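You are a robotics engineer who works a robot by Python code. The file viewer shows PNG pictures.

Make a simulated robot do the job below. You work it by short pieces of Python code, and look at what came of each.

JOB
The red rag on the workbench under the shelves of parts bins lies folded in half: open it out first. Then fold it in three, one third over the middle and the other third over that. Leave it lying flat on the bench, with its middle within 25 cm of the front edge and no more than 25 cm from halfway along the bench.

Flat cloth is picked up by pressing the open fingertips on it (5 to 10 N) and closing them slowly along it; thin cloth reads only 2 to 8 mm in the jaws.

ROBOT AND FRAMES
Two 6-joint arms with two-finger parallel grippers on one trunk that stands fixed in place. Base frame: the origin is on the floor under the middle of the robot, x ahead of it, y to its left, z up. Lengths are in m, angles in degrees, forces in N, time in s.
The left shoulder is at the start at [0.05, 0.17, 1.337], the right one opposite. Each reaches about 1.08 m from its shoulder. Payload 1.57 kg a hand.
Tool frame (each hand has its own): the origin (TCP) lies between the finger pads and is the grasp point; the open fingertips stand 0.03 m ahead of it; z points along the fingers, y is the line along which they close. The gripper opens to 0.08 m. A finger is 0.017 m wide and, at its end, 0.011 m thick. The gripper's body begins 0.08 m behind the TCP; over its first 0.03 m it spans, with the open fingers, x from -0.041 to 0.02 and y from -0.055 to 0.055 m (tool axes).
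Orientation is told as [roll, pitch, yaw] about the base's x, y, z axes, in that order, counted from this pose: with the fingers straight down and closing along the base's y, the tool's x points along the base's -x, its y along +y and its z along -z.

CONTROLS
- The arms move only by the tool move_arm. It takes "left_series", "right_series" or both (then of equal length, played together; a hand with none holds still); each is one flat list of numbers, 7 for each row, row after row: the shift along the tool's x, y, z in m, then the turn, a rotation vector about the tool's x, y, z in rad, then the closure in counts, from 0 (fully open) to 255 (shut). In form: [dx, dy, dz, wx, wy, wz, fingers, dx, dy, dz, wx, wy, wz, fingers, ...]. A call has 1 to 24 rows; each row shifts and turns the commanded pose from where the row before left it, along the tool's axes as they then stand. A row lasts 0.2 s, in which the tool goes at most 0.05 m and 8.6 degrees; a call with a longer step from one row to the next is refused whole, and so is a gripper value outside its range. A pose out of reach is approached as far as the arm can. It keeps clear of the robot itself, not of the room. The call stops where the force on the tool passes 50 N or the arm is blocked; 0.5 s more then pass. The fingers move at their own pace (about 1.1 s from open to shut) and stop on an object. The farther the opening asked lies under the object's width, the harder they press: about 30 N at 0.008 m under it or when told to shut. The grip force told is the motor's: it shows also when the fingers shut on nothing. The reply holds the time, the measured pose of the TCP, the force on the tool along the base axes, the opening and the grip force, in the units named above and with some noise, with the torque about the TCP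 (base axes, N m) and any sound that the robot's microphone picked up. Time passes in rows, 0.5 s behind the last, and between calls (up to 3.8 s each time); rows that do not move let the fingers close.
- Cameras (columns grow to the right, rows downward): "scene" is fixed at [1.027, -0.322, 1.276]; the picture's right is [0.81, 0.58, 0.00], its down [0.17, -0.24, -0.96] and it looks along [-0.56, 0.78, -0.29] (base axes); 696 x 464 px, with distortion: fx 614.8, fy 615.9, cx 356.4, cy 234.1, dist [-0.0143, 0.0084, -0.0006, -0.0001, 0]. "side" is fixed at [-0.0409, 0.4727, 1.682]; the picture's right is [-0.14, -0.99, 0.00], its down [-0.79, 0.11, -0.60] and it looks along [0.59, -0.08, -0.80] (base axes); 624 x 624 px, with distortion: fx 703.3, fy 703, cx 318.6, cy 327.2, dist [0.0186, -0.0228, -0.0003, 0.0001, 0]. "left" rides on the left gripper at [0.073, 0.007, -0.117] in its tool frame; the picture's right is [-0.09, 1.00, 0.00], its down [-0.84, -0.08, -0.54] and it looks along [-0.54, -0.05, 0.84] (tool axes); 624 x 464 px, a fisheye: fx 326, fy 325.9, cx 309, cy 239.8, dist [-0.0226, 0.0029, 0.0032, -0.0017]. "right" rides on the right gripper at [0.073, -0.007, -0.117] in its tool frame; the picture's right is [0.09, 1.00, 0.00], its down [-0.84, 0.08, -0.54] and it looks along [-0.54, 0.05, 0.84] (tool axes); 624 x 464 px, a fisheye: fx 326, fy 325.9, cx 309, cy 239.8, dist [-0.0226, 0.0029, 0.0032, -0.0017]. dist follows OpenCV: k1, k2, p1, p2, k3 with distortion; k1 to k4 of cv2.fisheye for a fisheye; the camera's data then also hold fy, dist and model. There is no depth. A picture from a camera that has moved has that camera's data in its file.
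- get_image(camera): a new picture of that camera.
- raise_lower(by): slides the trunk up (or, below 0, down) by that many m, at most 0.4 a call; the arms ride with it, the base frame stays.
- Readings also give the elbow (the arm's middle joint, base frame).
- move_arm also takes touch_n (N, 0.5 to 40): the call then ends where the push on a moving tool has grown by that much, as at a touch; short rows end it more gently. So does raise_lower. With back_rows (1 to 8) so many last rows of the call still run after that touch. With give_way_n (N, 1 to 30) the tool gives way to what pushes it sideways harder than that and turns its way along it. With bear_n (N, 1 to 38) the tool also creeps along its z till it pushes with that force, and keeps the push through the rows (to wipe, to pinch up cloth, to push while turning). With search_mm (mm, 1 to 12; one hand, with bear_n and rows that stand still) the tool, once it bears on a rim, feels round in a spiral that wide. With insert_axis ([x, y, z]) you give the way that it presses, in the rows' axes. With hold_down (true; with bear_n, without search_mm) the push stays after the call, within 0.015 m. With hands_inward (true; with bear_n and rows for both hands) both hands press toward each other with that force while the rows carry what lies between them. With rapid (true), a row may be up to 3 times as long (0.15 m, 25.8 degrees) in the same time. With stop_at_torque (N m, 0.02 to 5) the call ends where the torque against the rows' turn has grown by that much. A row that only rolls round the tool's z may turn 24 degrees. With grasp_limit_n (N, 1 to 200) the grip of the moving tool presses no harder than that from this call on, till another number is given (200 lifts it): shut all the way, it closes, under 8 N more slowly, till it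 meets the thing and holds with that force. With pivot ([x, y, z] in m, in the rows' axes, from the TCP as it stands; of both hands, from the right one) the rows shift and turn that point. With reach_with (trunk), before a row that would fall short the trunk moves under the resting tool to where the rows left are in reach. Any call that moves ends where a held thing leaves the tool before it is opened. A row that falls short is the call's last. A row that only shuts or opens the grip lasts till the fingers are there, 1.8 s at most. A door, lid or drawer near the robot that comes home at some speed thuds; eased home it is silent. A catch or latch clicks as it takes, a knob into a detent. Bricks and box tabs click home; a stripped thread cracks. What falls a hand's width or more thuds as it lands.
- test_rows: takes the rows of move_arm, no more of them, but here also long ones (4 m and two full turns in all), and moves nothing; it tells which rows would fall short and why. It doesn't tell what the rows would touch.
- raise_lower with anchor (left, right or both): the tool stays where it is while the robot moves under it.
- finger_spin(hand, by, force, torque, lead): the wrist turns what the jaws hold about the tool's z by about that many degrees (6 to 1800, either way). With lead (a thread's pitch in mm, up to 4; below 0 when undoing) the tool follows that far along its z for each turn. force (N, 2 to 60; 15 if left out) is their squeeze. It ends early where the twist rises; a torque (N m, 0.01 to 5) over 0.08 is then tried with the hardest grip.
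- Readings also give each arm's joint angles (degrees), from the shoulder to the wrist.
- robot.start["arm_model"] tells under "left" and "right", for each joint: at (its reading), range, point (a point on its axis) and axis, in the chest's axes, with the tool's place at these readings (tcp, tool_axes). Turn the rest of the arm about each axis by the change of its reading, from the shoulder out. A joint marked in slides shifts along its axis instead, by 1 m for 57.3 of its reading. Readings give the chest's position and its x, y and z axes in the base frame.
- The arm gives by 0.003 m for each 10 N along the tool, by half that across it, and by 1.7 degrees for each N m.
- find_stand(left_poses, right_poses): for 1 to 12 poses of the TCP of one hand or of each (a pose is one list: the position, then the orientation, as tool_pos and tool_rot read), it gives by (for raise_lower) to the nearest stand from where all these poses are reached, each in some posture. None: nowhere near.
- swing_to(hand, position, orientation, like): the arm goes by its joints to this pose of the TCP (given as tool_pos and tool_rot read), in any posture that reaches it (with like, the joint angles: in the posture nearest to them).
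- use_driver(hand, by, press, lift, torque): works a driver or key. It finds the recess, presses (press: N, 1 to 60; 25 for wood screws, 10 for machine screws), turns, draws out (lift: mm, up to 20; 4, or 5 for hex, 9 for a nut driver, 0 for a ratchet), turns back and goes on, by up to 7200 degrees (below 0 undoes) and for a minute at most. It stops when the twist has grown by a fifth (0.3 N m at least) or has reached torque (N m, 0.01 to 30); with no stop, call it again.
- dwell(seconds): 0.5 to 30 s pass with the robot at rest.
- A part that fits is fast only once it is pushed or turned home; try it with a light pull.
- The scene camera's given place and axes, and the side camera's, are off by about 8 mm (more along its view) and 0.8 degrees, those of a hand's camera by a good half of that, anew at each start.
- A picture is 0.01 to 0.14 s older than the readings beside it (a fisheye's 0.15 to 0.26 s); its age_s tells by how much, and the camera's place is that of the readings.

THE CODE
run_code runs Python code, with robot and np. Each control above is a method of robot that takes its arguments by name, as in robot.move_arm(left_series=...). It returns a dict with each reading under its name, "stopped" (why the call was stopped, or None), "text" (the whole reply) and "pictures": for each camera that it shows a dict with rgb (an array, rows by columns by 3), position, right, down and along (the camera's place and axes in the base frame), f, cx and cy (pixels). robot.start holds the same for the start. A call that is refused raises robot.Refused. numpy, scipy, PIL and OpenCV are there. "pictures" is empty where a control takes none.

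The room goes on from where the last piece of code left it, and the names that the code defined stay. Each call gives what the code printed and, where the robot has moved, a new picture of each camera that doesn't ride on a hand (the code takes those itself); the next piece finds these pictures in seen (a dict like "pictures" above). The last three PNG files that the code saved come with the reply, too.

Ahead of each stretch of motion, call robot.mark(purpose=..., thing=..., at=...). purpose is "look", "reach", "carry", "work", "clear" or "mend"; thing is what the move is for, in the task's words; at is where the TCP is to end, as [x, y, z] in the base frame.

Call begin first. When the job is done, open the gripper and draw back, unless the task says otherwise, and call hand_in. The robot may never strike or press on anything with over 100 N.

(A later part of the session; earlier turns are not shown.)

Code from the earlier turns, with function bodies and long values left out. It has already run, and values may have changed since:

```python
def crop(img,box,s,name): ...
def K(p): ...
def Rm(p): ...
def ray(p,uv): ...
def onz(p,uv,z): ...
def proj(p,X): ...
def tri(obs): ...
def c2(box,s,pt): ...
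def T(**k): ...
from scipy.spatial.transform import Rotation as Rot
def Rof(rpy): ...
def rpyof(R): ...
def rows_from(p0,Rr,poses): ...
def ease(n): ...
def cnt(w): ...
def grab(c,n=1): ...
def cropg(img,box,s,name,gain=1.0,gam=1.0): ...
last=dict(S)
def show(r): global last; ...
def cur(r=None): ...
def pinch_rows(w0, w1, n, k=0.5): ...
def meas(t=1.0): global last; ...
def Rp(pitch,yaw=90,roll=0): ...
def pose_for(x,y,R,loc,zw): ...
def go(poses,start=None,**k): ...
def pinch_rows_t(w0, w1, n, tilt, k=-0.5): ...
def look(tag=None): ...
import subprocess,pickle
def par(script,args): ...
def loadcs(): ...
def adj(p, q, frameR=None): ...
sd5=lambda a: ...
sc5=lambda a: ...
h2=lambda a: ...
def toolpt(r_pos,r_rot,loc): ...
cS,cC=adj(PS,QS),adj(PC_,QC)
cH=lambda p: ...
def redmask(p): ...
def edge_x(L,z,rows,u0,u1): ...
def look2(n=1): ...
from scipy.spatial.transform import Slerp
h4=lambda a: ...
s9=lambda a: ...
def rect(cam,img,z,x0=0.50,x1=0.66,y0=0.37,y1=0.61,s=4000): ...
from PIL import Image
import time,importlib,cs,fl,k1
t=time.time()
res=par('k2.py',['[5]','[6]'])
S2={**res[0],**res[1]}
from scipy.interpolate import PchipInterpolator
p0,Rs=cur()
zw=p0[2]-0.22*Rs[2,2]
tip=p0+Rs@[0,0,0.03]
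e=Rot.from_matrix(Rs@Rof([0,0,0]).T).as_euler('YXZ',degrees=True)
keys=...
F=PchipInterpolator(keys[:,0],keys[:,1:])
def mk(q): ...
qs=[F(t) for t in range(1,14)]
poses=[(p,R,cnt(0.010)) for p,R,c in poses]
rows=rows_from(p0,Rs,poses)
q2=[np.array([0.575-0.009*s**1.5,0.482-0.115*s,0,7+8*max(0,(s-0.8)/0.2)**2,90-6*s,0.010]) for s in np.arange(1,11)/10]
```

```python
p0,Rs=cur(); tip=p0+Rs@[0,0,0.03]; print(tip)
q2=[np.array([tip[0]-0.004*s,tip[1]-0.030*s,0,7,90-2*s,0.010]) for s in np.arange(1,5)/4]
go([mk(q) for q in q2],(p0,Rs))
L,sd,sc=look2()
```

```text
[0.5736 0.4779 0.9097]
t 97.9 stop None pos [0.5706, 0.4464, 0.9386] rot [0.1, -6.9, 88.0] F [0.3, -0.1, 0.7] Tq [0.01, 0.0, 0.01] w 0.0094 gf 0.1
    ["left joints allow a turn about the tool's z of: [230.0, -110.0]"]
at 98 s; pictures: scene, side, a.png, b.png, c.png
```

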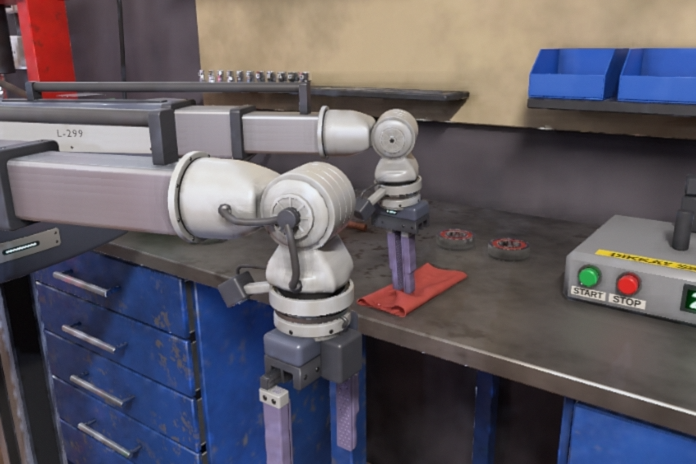

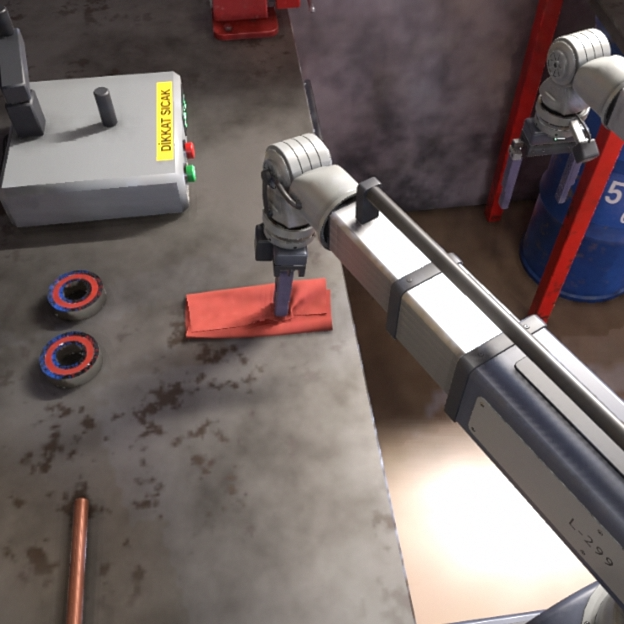

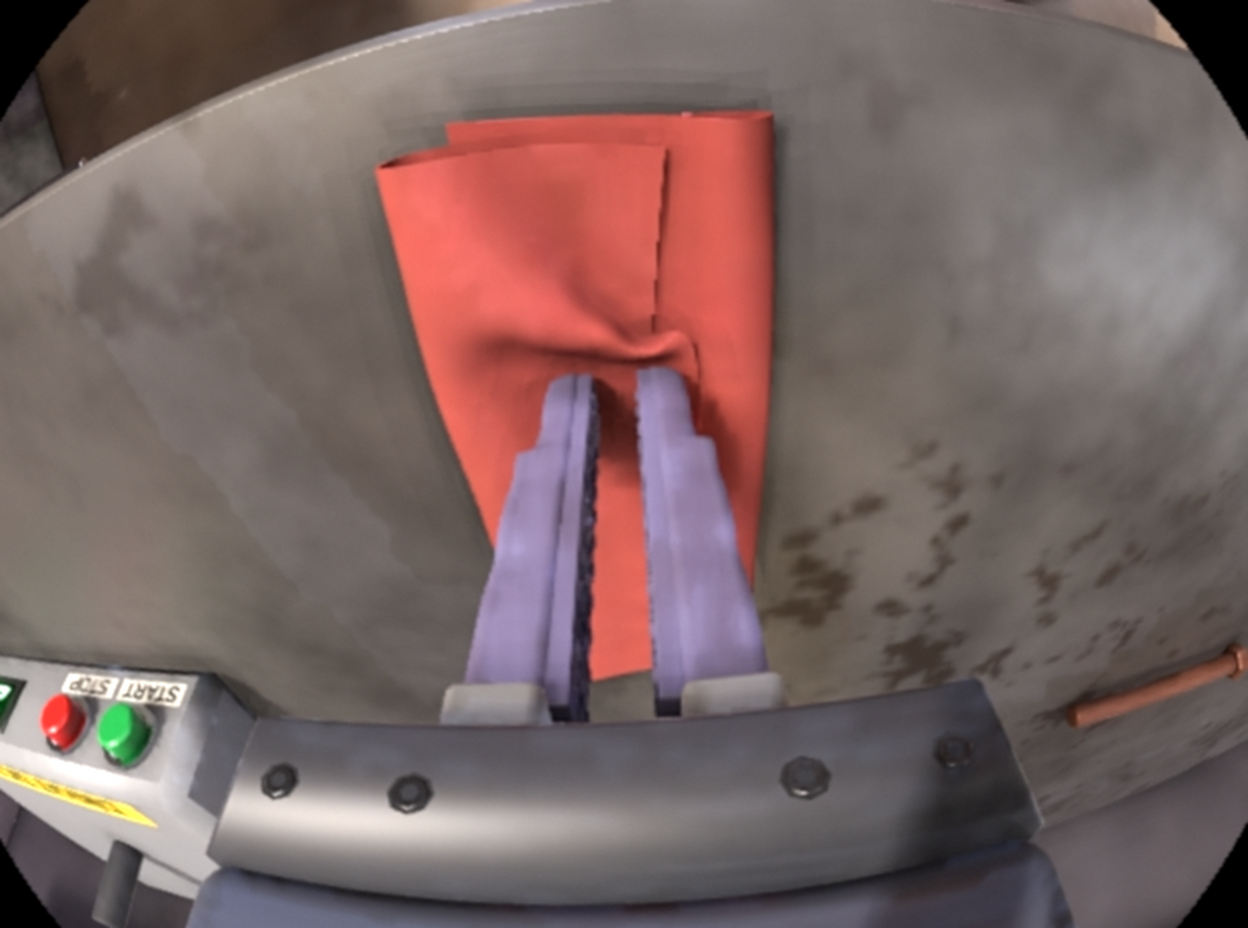

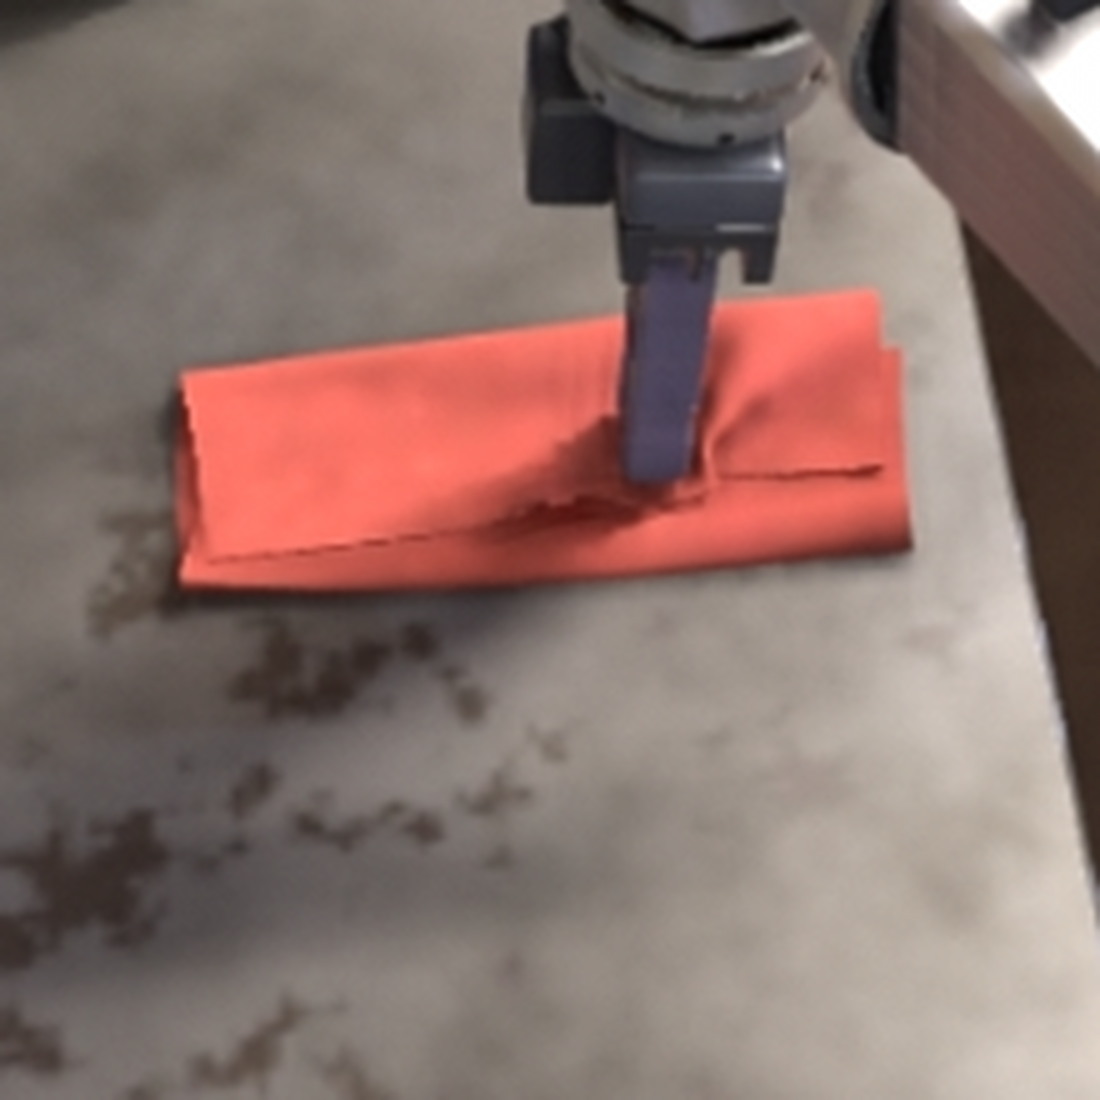

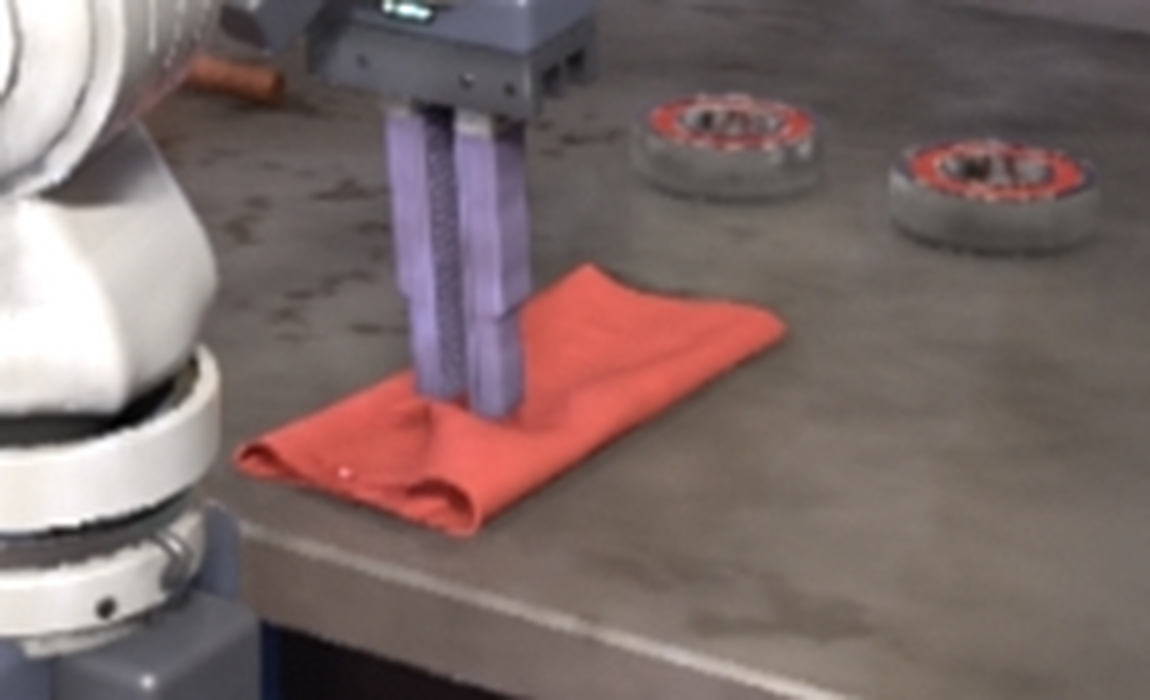

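```python
p0,Rs=cur()
robot.mark(purpose="mend",thing="red rag (pleat in the top third)",at=[float(p0[0]),float(p0[1]),float(p0[2]+0.02)])
show(robot.raise_lower(by=0.02))
L,sd,sc=look2()
```

```text
t 98.9 stop None pos [0.5718, 0.4453, 0.9594] rot [0.1, -6.9, 88.0] F [0.5, -0.3, -0.2] Tq [-0.02, 0.0, -0.01] w 0.0094 gf 0.0
at 99 s; pictures: scene, side, a.png, b.png, c.png
```

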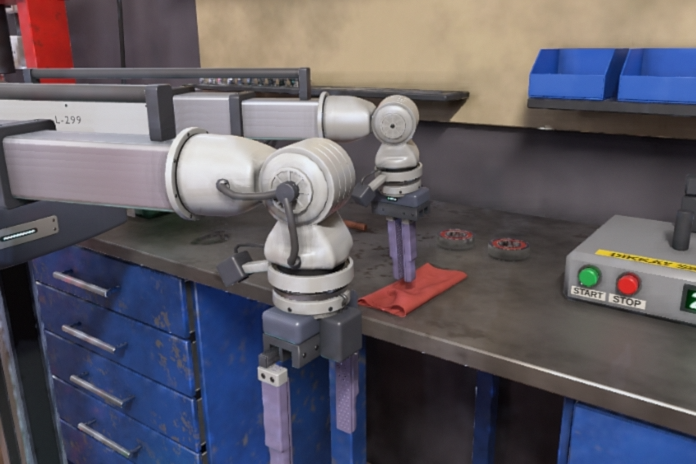

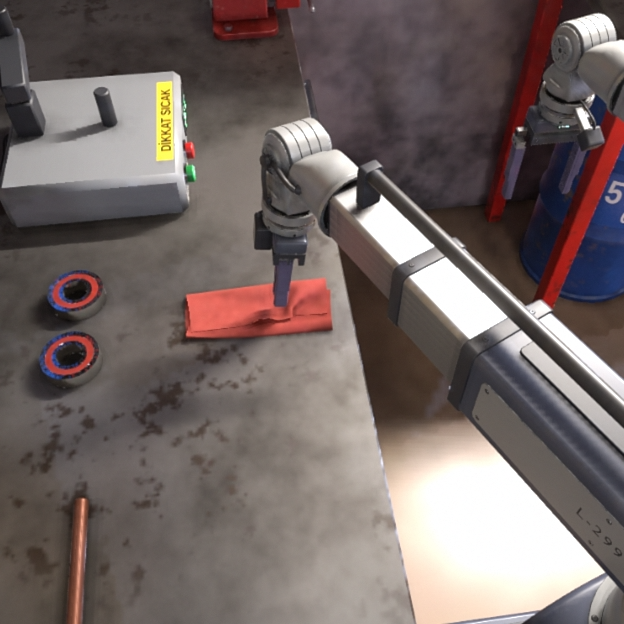

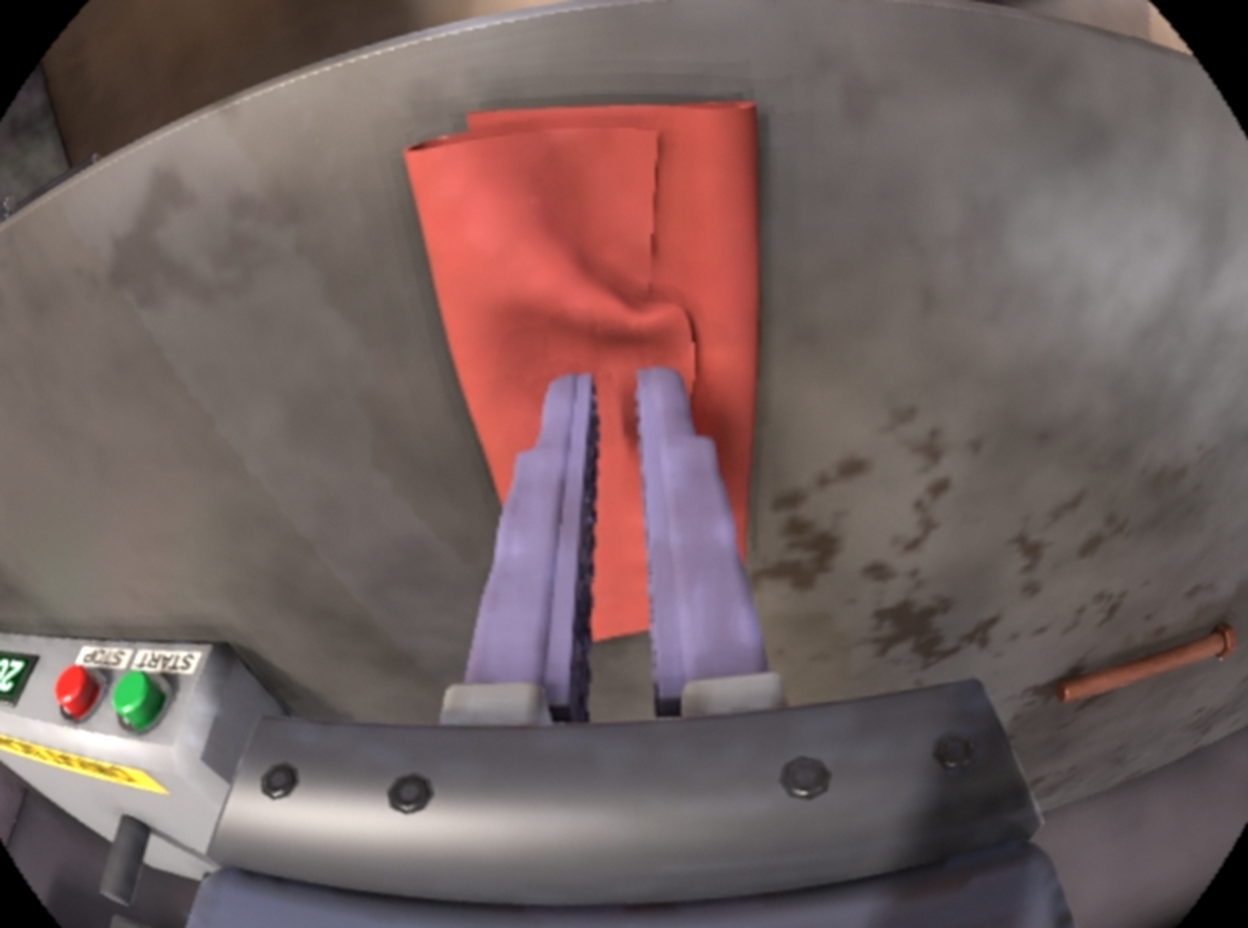

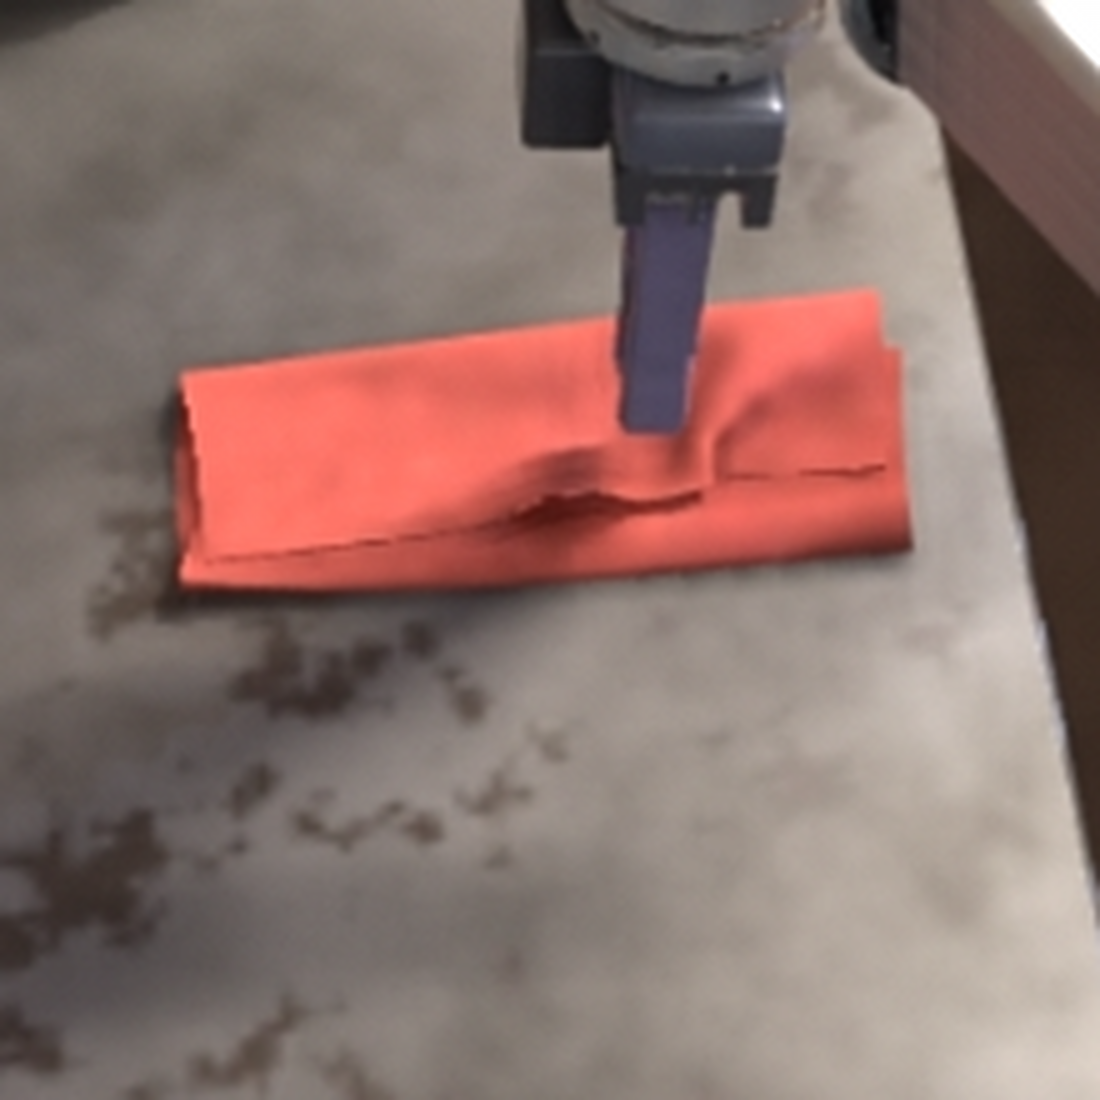

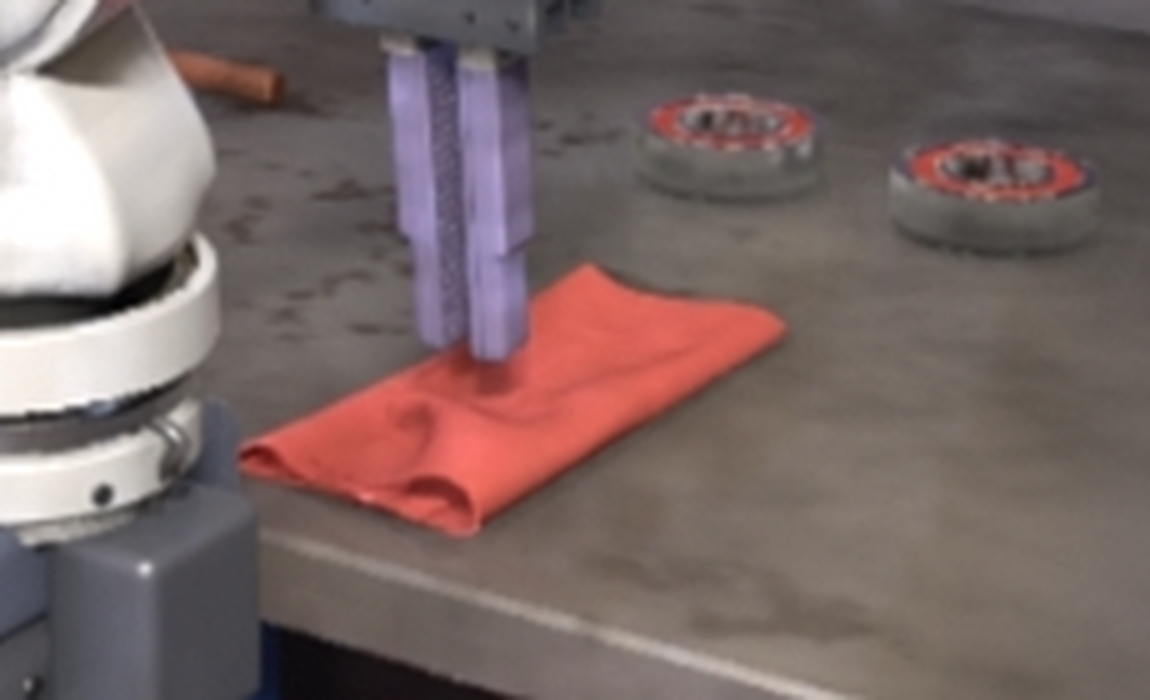

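```python
L=grab('left',5); sd=grab('side',8); sc=grab('scene',8); H=cH(L)
cropg(L['rgb'],(190,35,400,225),6,'a.png',1.15)
cropg(sd['rgb'],(235,270,340,340),11,'b.png',1.0)
Image.fromarray(np.hstack([rect(H,np.clip(L['rgb'],0,255),0.905,y0=0.36,y1=0.60),rect(cS,np.clip(sd['rgb'],0,255),0.905,y0=0.36,y1=0.60)])).save('c.png')
```

```text
at 99 s; pictures: a.png, b.png, c.png
```

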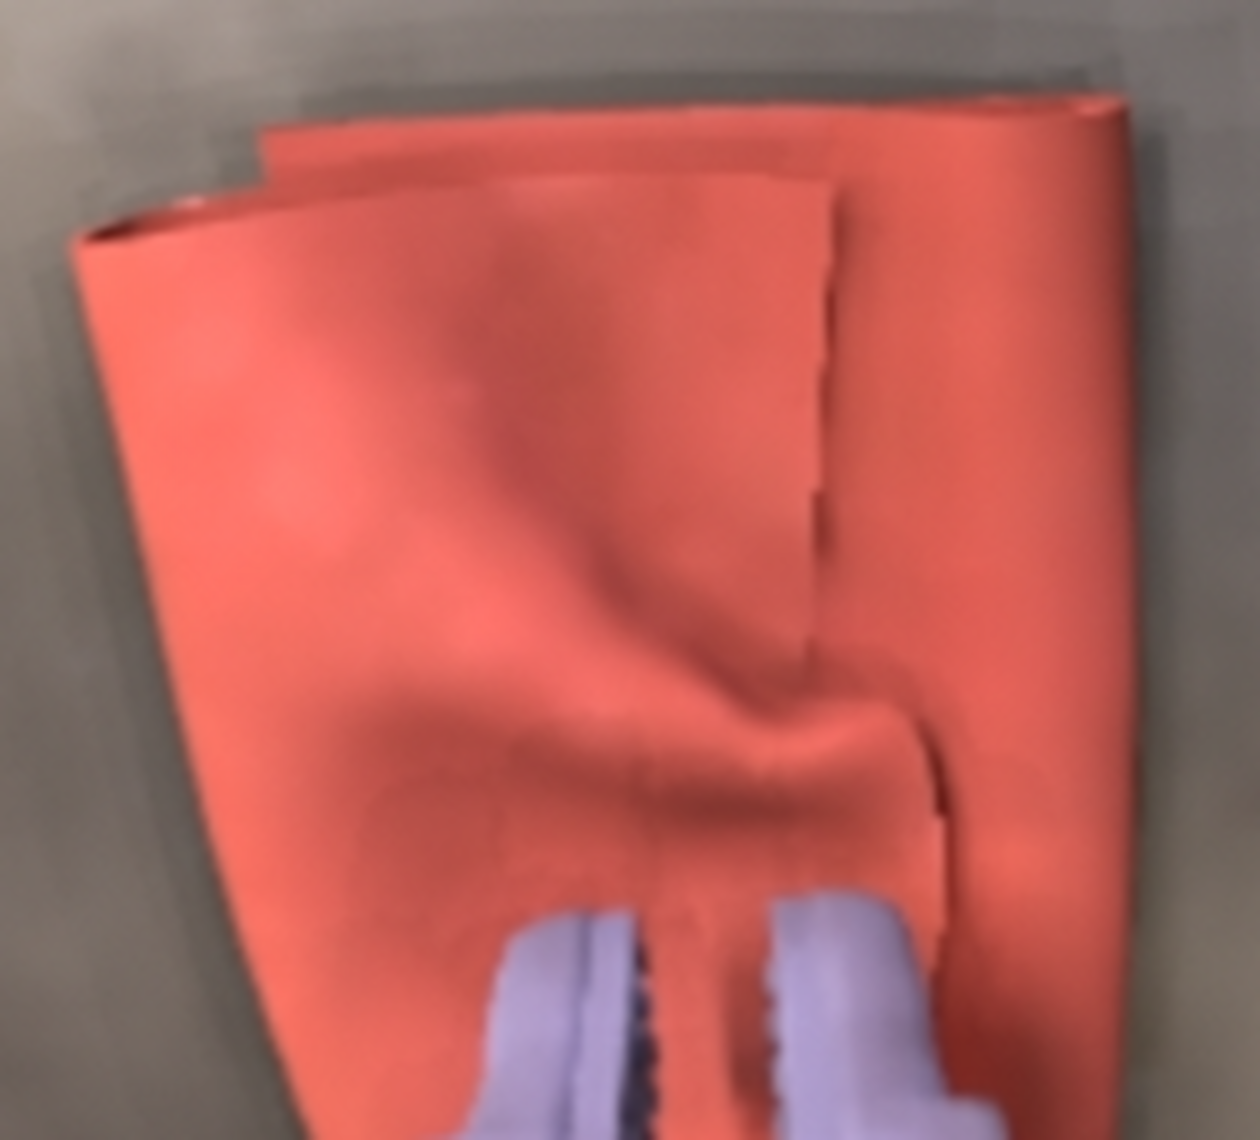

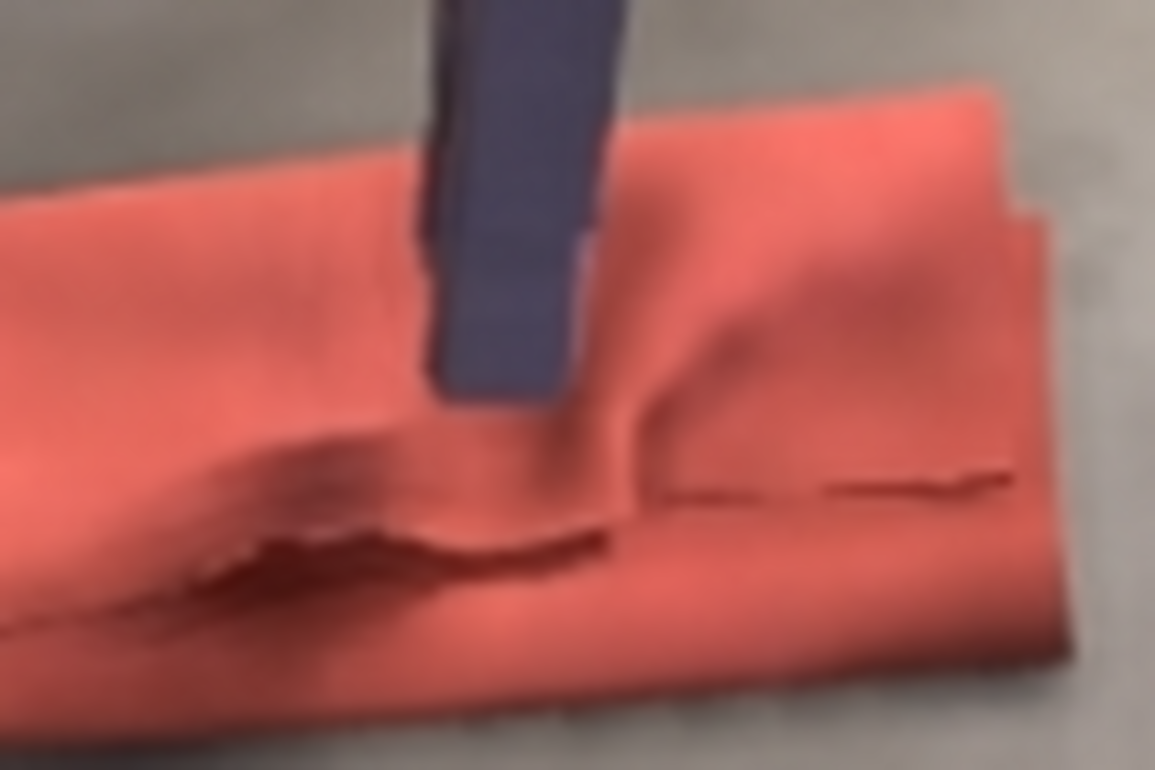

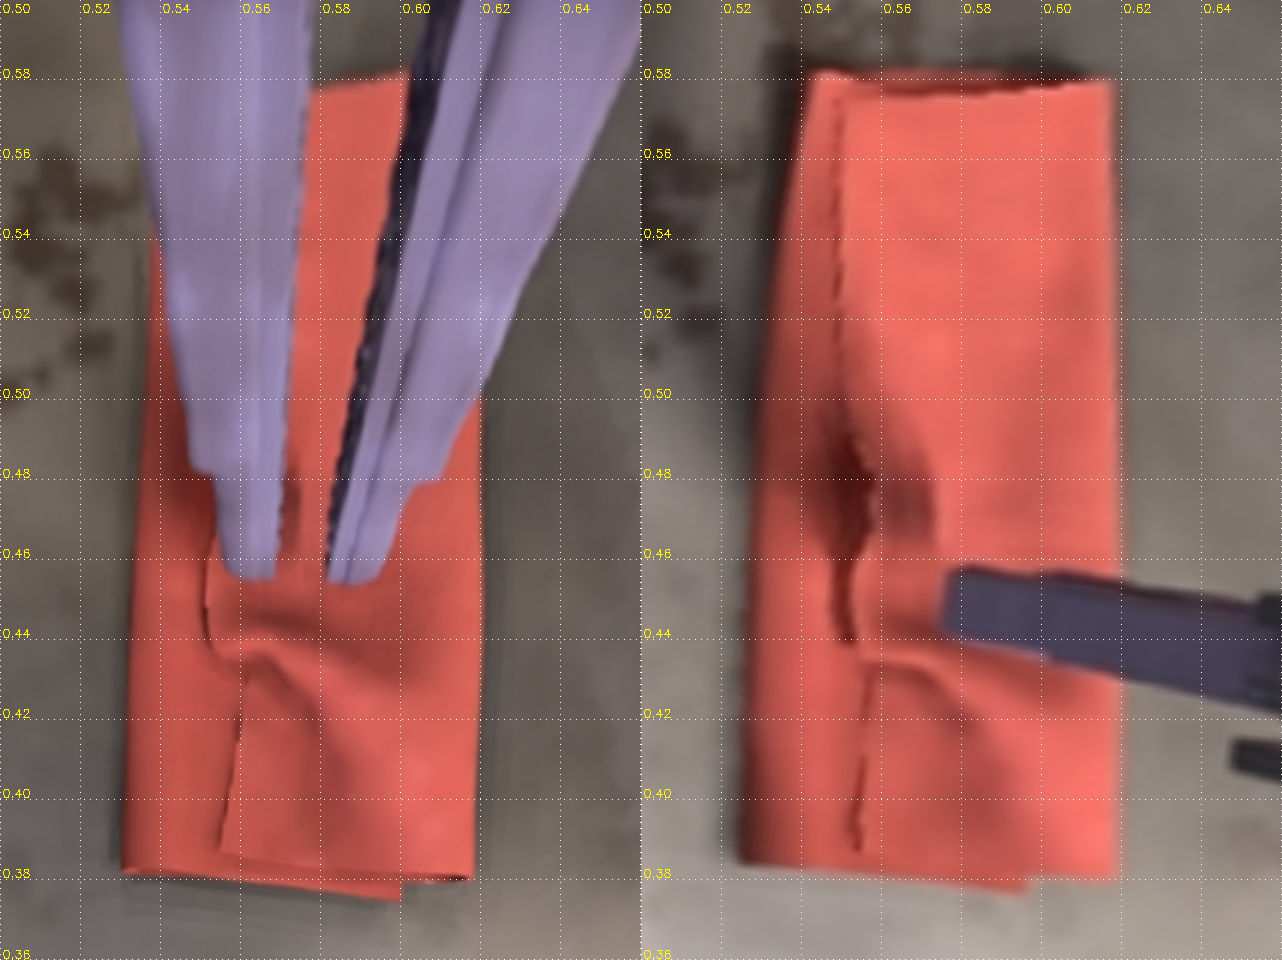

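```python
p0,Rs=cur(); zw=p0[2]-0.22*Rs[2,2]; tip=p0+Rs@[0,0,0.03]; print(tip,zw)
ff=np.array([0.568,0.397]); fb=np.array([0.584,0.458]); cen=(ff+fb)/2; dv=ff-fb; dist=np.linalg.norm(dv); dv/=dist
yaw=np.degrees(np.arctan2(-dv[0],dv[1])); w0=dist-0.011; print(yaw,w0)
Rt=Rof([0,0,yaw])@Rot.from_euler('x',-0.6,degrees=True).as_matrix(); print(Rt.round(4))
sl=Slerp([0,1],Rot.from_matrix(np.array([Rs,Rt])))
poses=[]
for s in ease(12):
    R=sl(s).as_matrix(); xy=tip[:2]+s*(cen-tip[:2])
    poses.append((pose_for(xy[0],xy[1],R,[0,0,0.03],zw),R,cnt(w0)))
rows=rows_from(p0,Rs,poses); print(len(rows)//7,np.abs(np.array(rows).reshape(-1,7)).max(0))
t=robot.test_rows(left_series=rows)['text']; print(t)
if 'every row' in t and Rt[2,1]>0:
    robot.mark(purpose="mend",thing="red rag (spread the pleat in the top third)",at=[float(cen[0]),float(cen[1]),0.935])
    go(poses,(p0,Rs)); L,sd,sc=look2()
    p0,Rs=cur(); print(Rs.round(4),[(p0+Rs@[0,s*(last['left_grip_width']/2+0.0055),0.03]).round(4) for s in (1,-1)])
```

```text
[0.5719 0.4489 0.9296] 1.1778062825722646
165.3026807204881 0.05206346010171026
[[ 0.9673 -0.2537 -0.0027]
 [-0.2537 -0.9672 -0.0101]
 [ 0.      0.0105 -0.9999]]
12 [ 0.0018  0.0012  0.0001  0.0092  0.0114  0.1395 89.0477]
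every row is in reach
t 101.7 stop None pos [0.5767, 0.4283, 0.9582] rot [0.6, 0.0, 165.0] F [-0.1, -0.3, -0.3] Tq [0.03, -0.02, 0.01] w 0.0516 gf 0.1
    ["left joints allow a turn about the tool's z of: [310.0, -30.0]"]
[[ 0.9659 -0.2588 -0.0027]
 [-0.2588 -0.9659 -0.0101]
 [ 0.      0.0105 -0.9999]] [array([0.5685, 0.3978, 0.9285]), array([0.5847, 0.4582, 0.9279])]
at 102 s; pictures: scene, side, a.png, b.png, c.png
```

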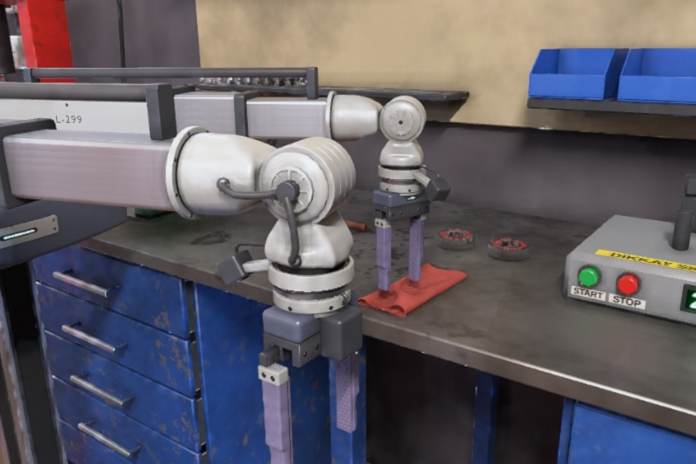

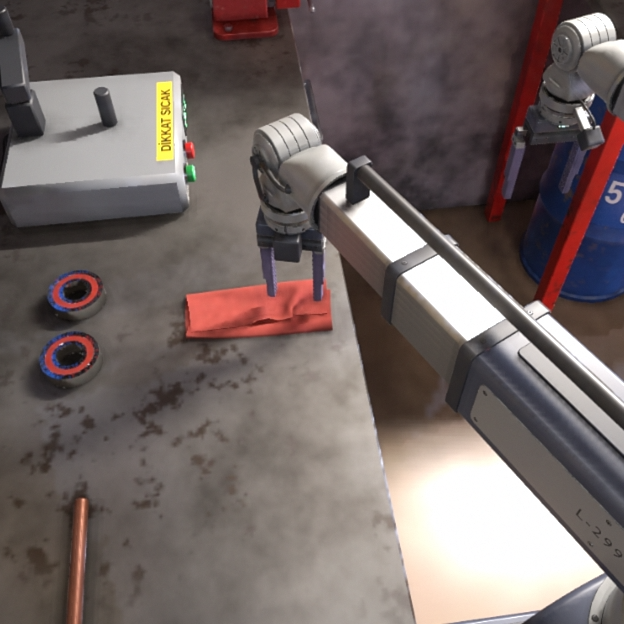

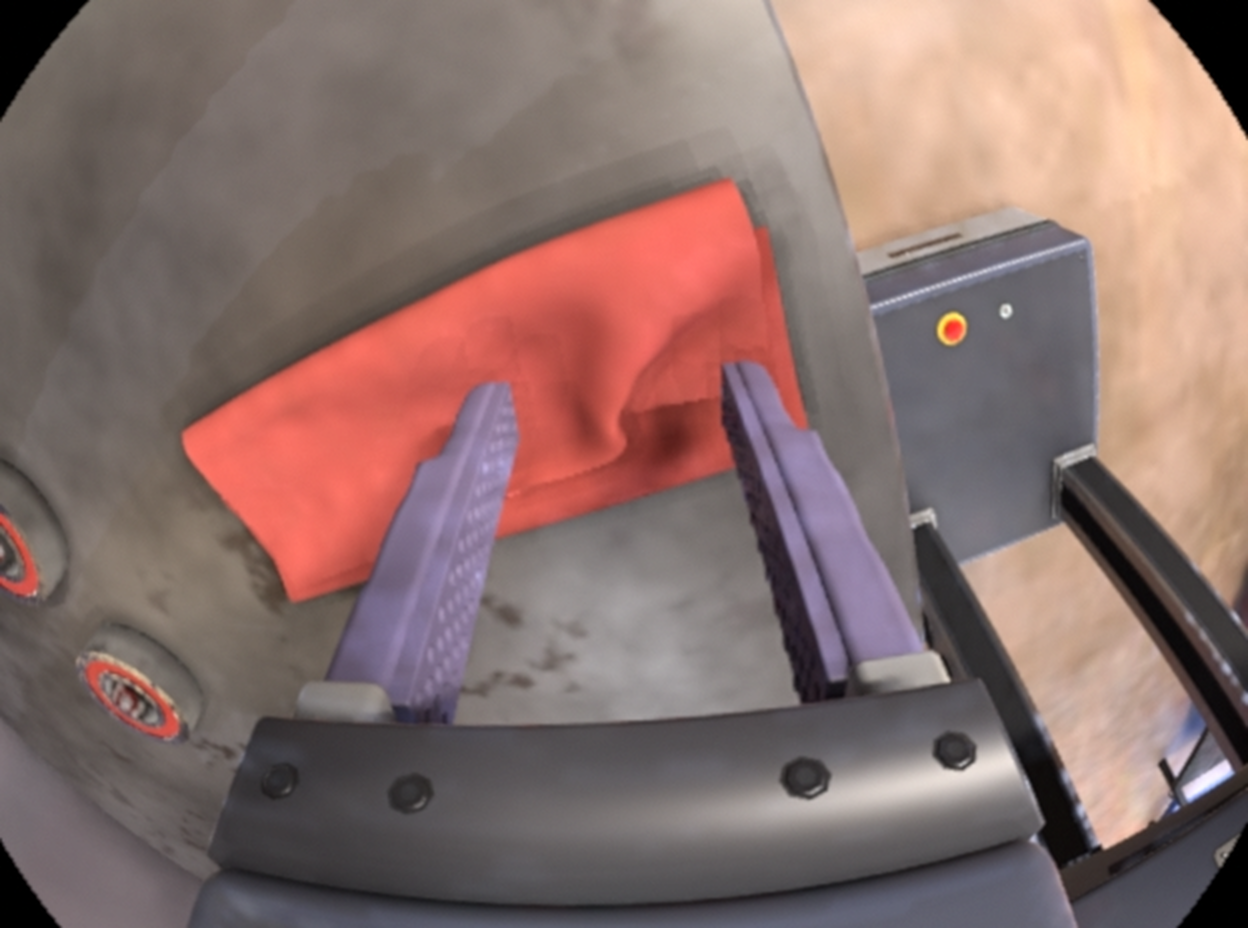

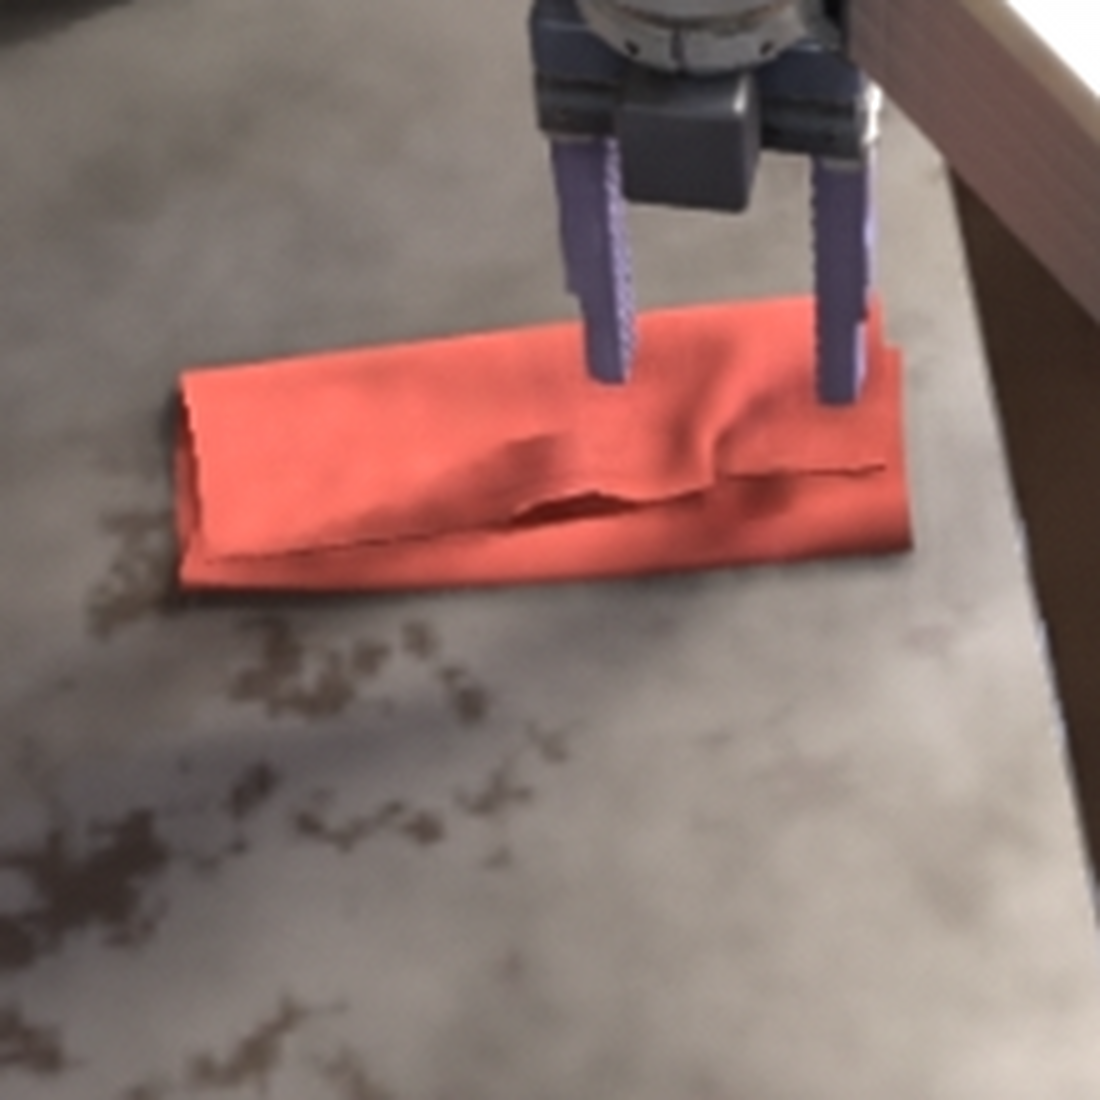

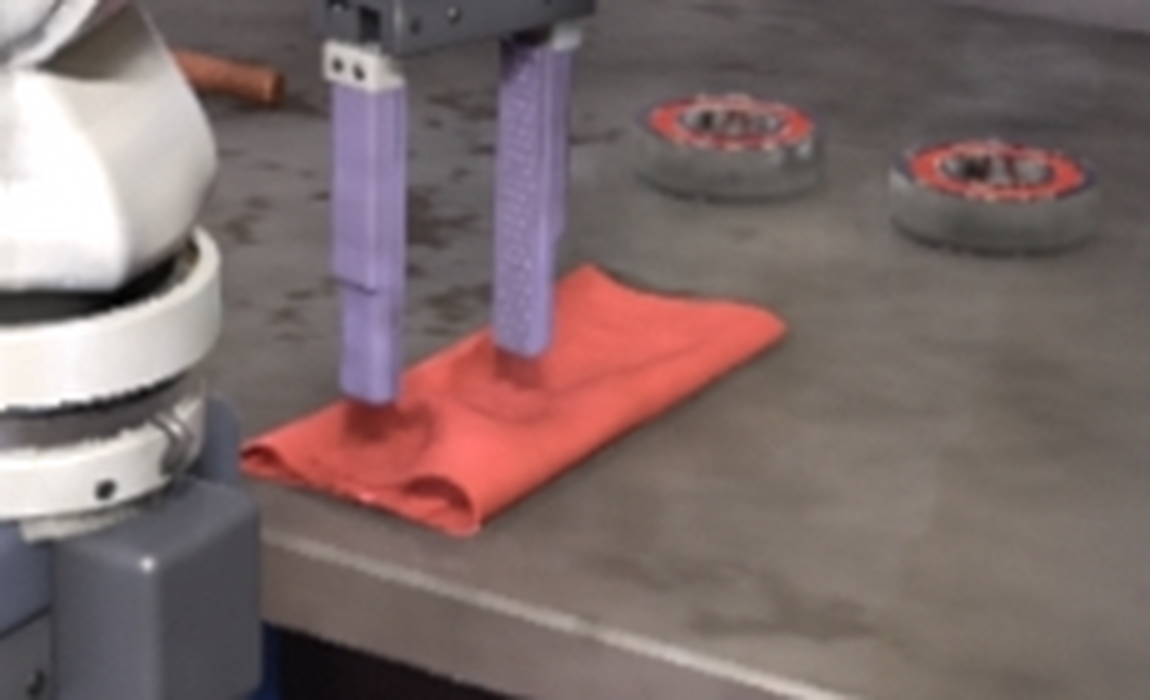

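```python
show(robot.raise_lower(by=-0.0255,touch_n=2.5))
p0,Rs=cur(); print([(p0+Rs@[0,s*(last['left_grip_width']/2+0.0055),0.03]).round(4) for s in (1,-1)])
L,sd,sc=look2()
```

```text
t 104.2 stop the force on the tool changed by as much as was asked; the commanded pose is now the measured one pos [0.5754, 0.4276, 0.9322] rot [0.6, 0.1, 165.0] F [0.1, -0.5, 3.3] Tq [-0.02, 0.02, 0.03] w 0.0516 gf 0.1
    ['stopped: the force on the tool changed by as much as was asked; the commanded pose is now the measured one']
[array([0.5673, 0.3971, 0.9025]), array([0.5835, 0.4575, 0.9019])]
at 104 s; pictures: scene, side, a.png, b.png, c.png
```

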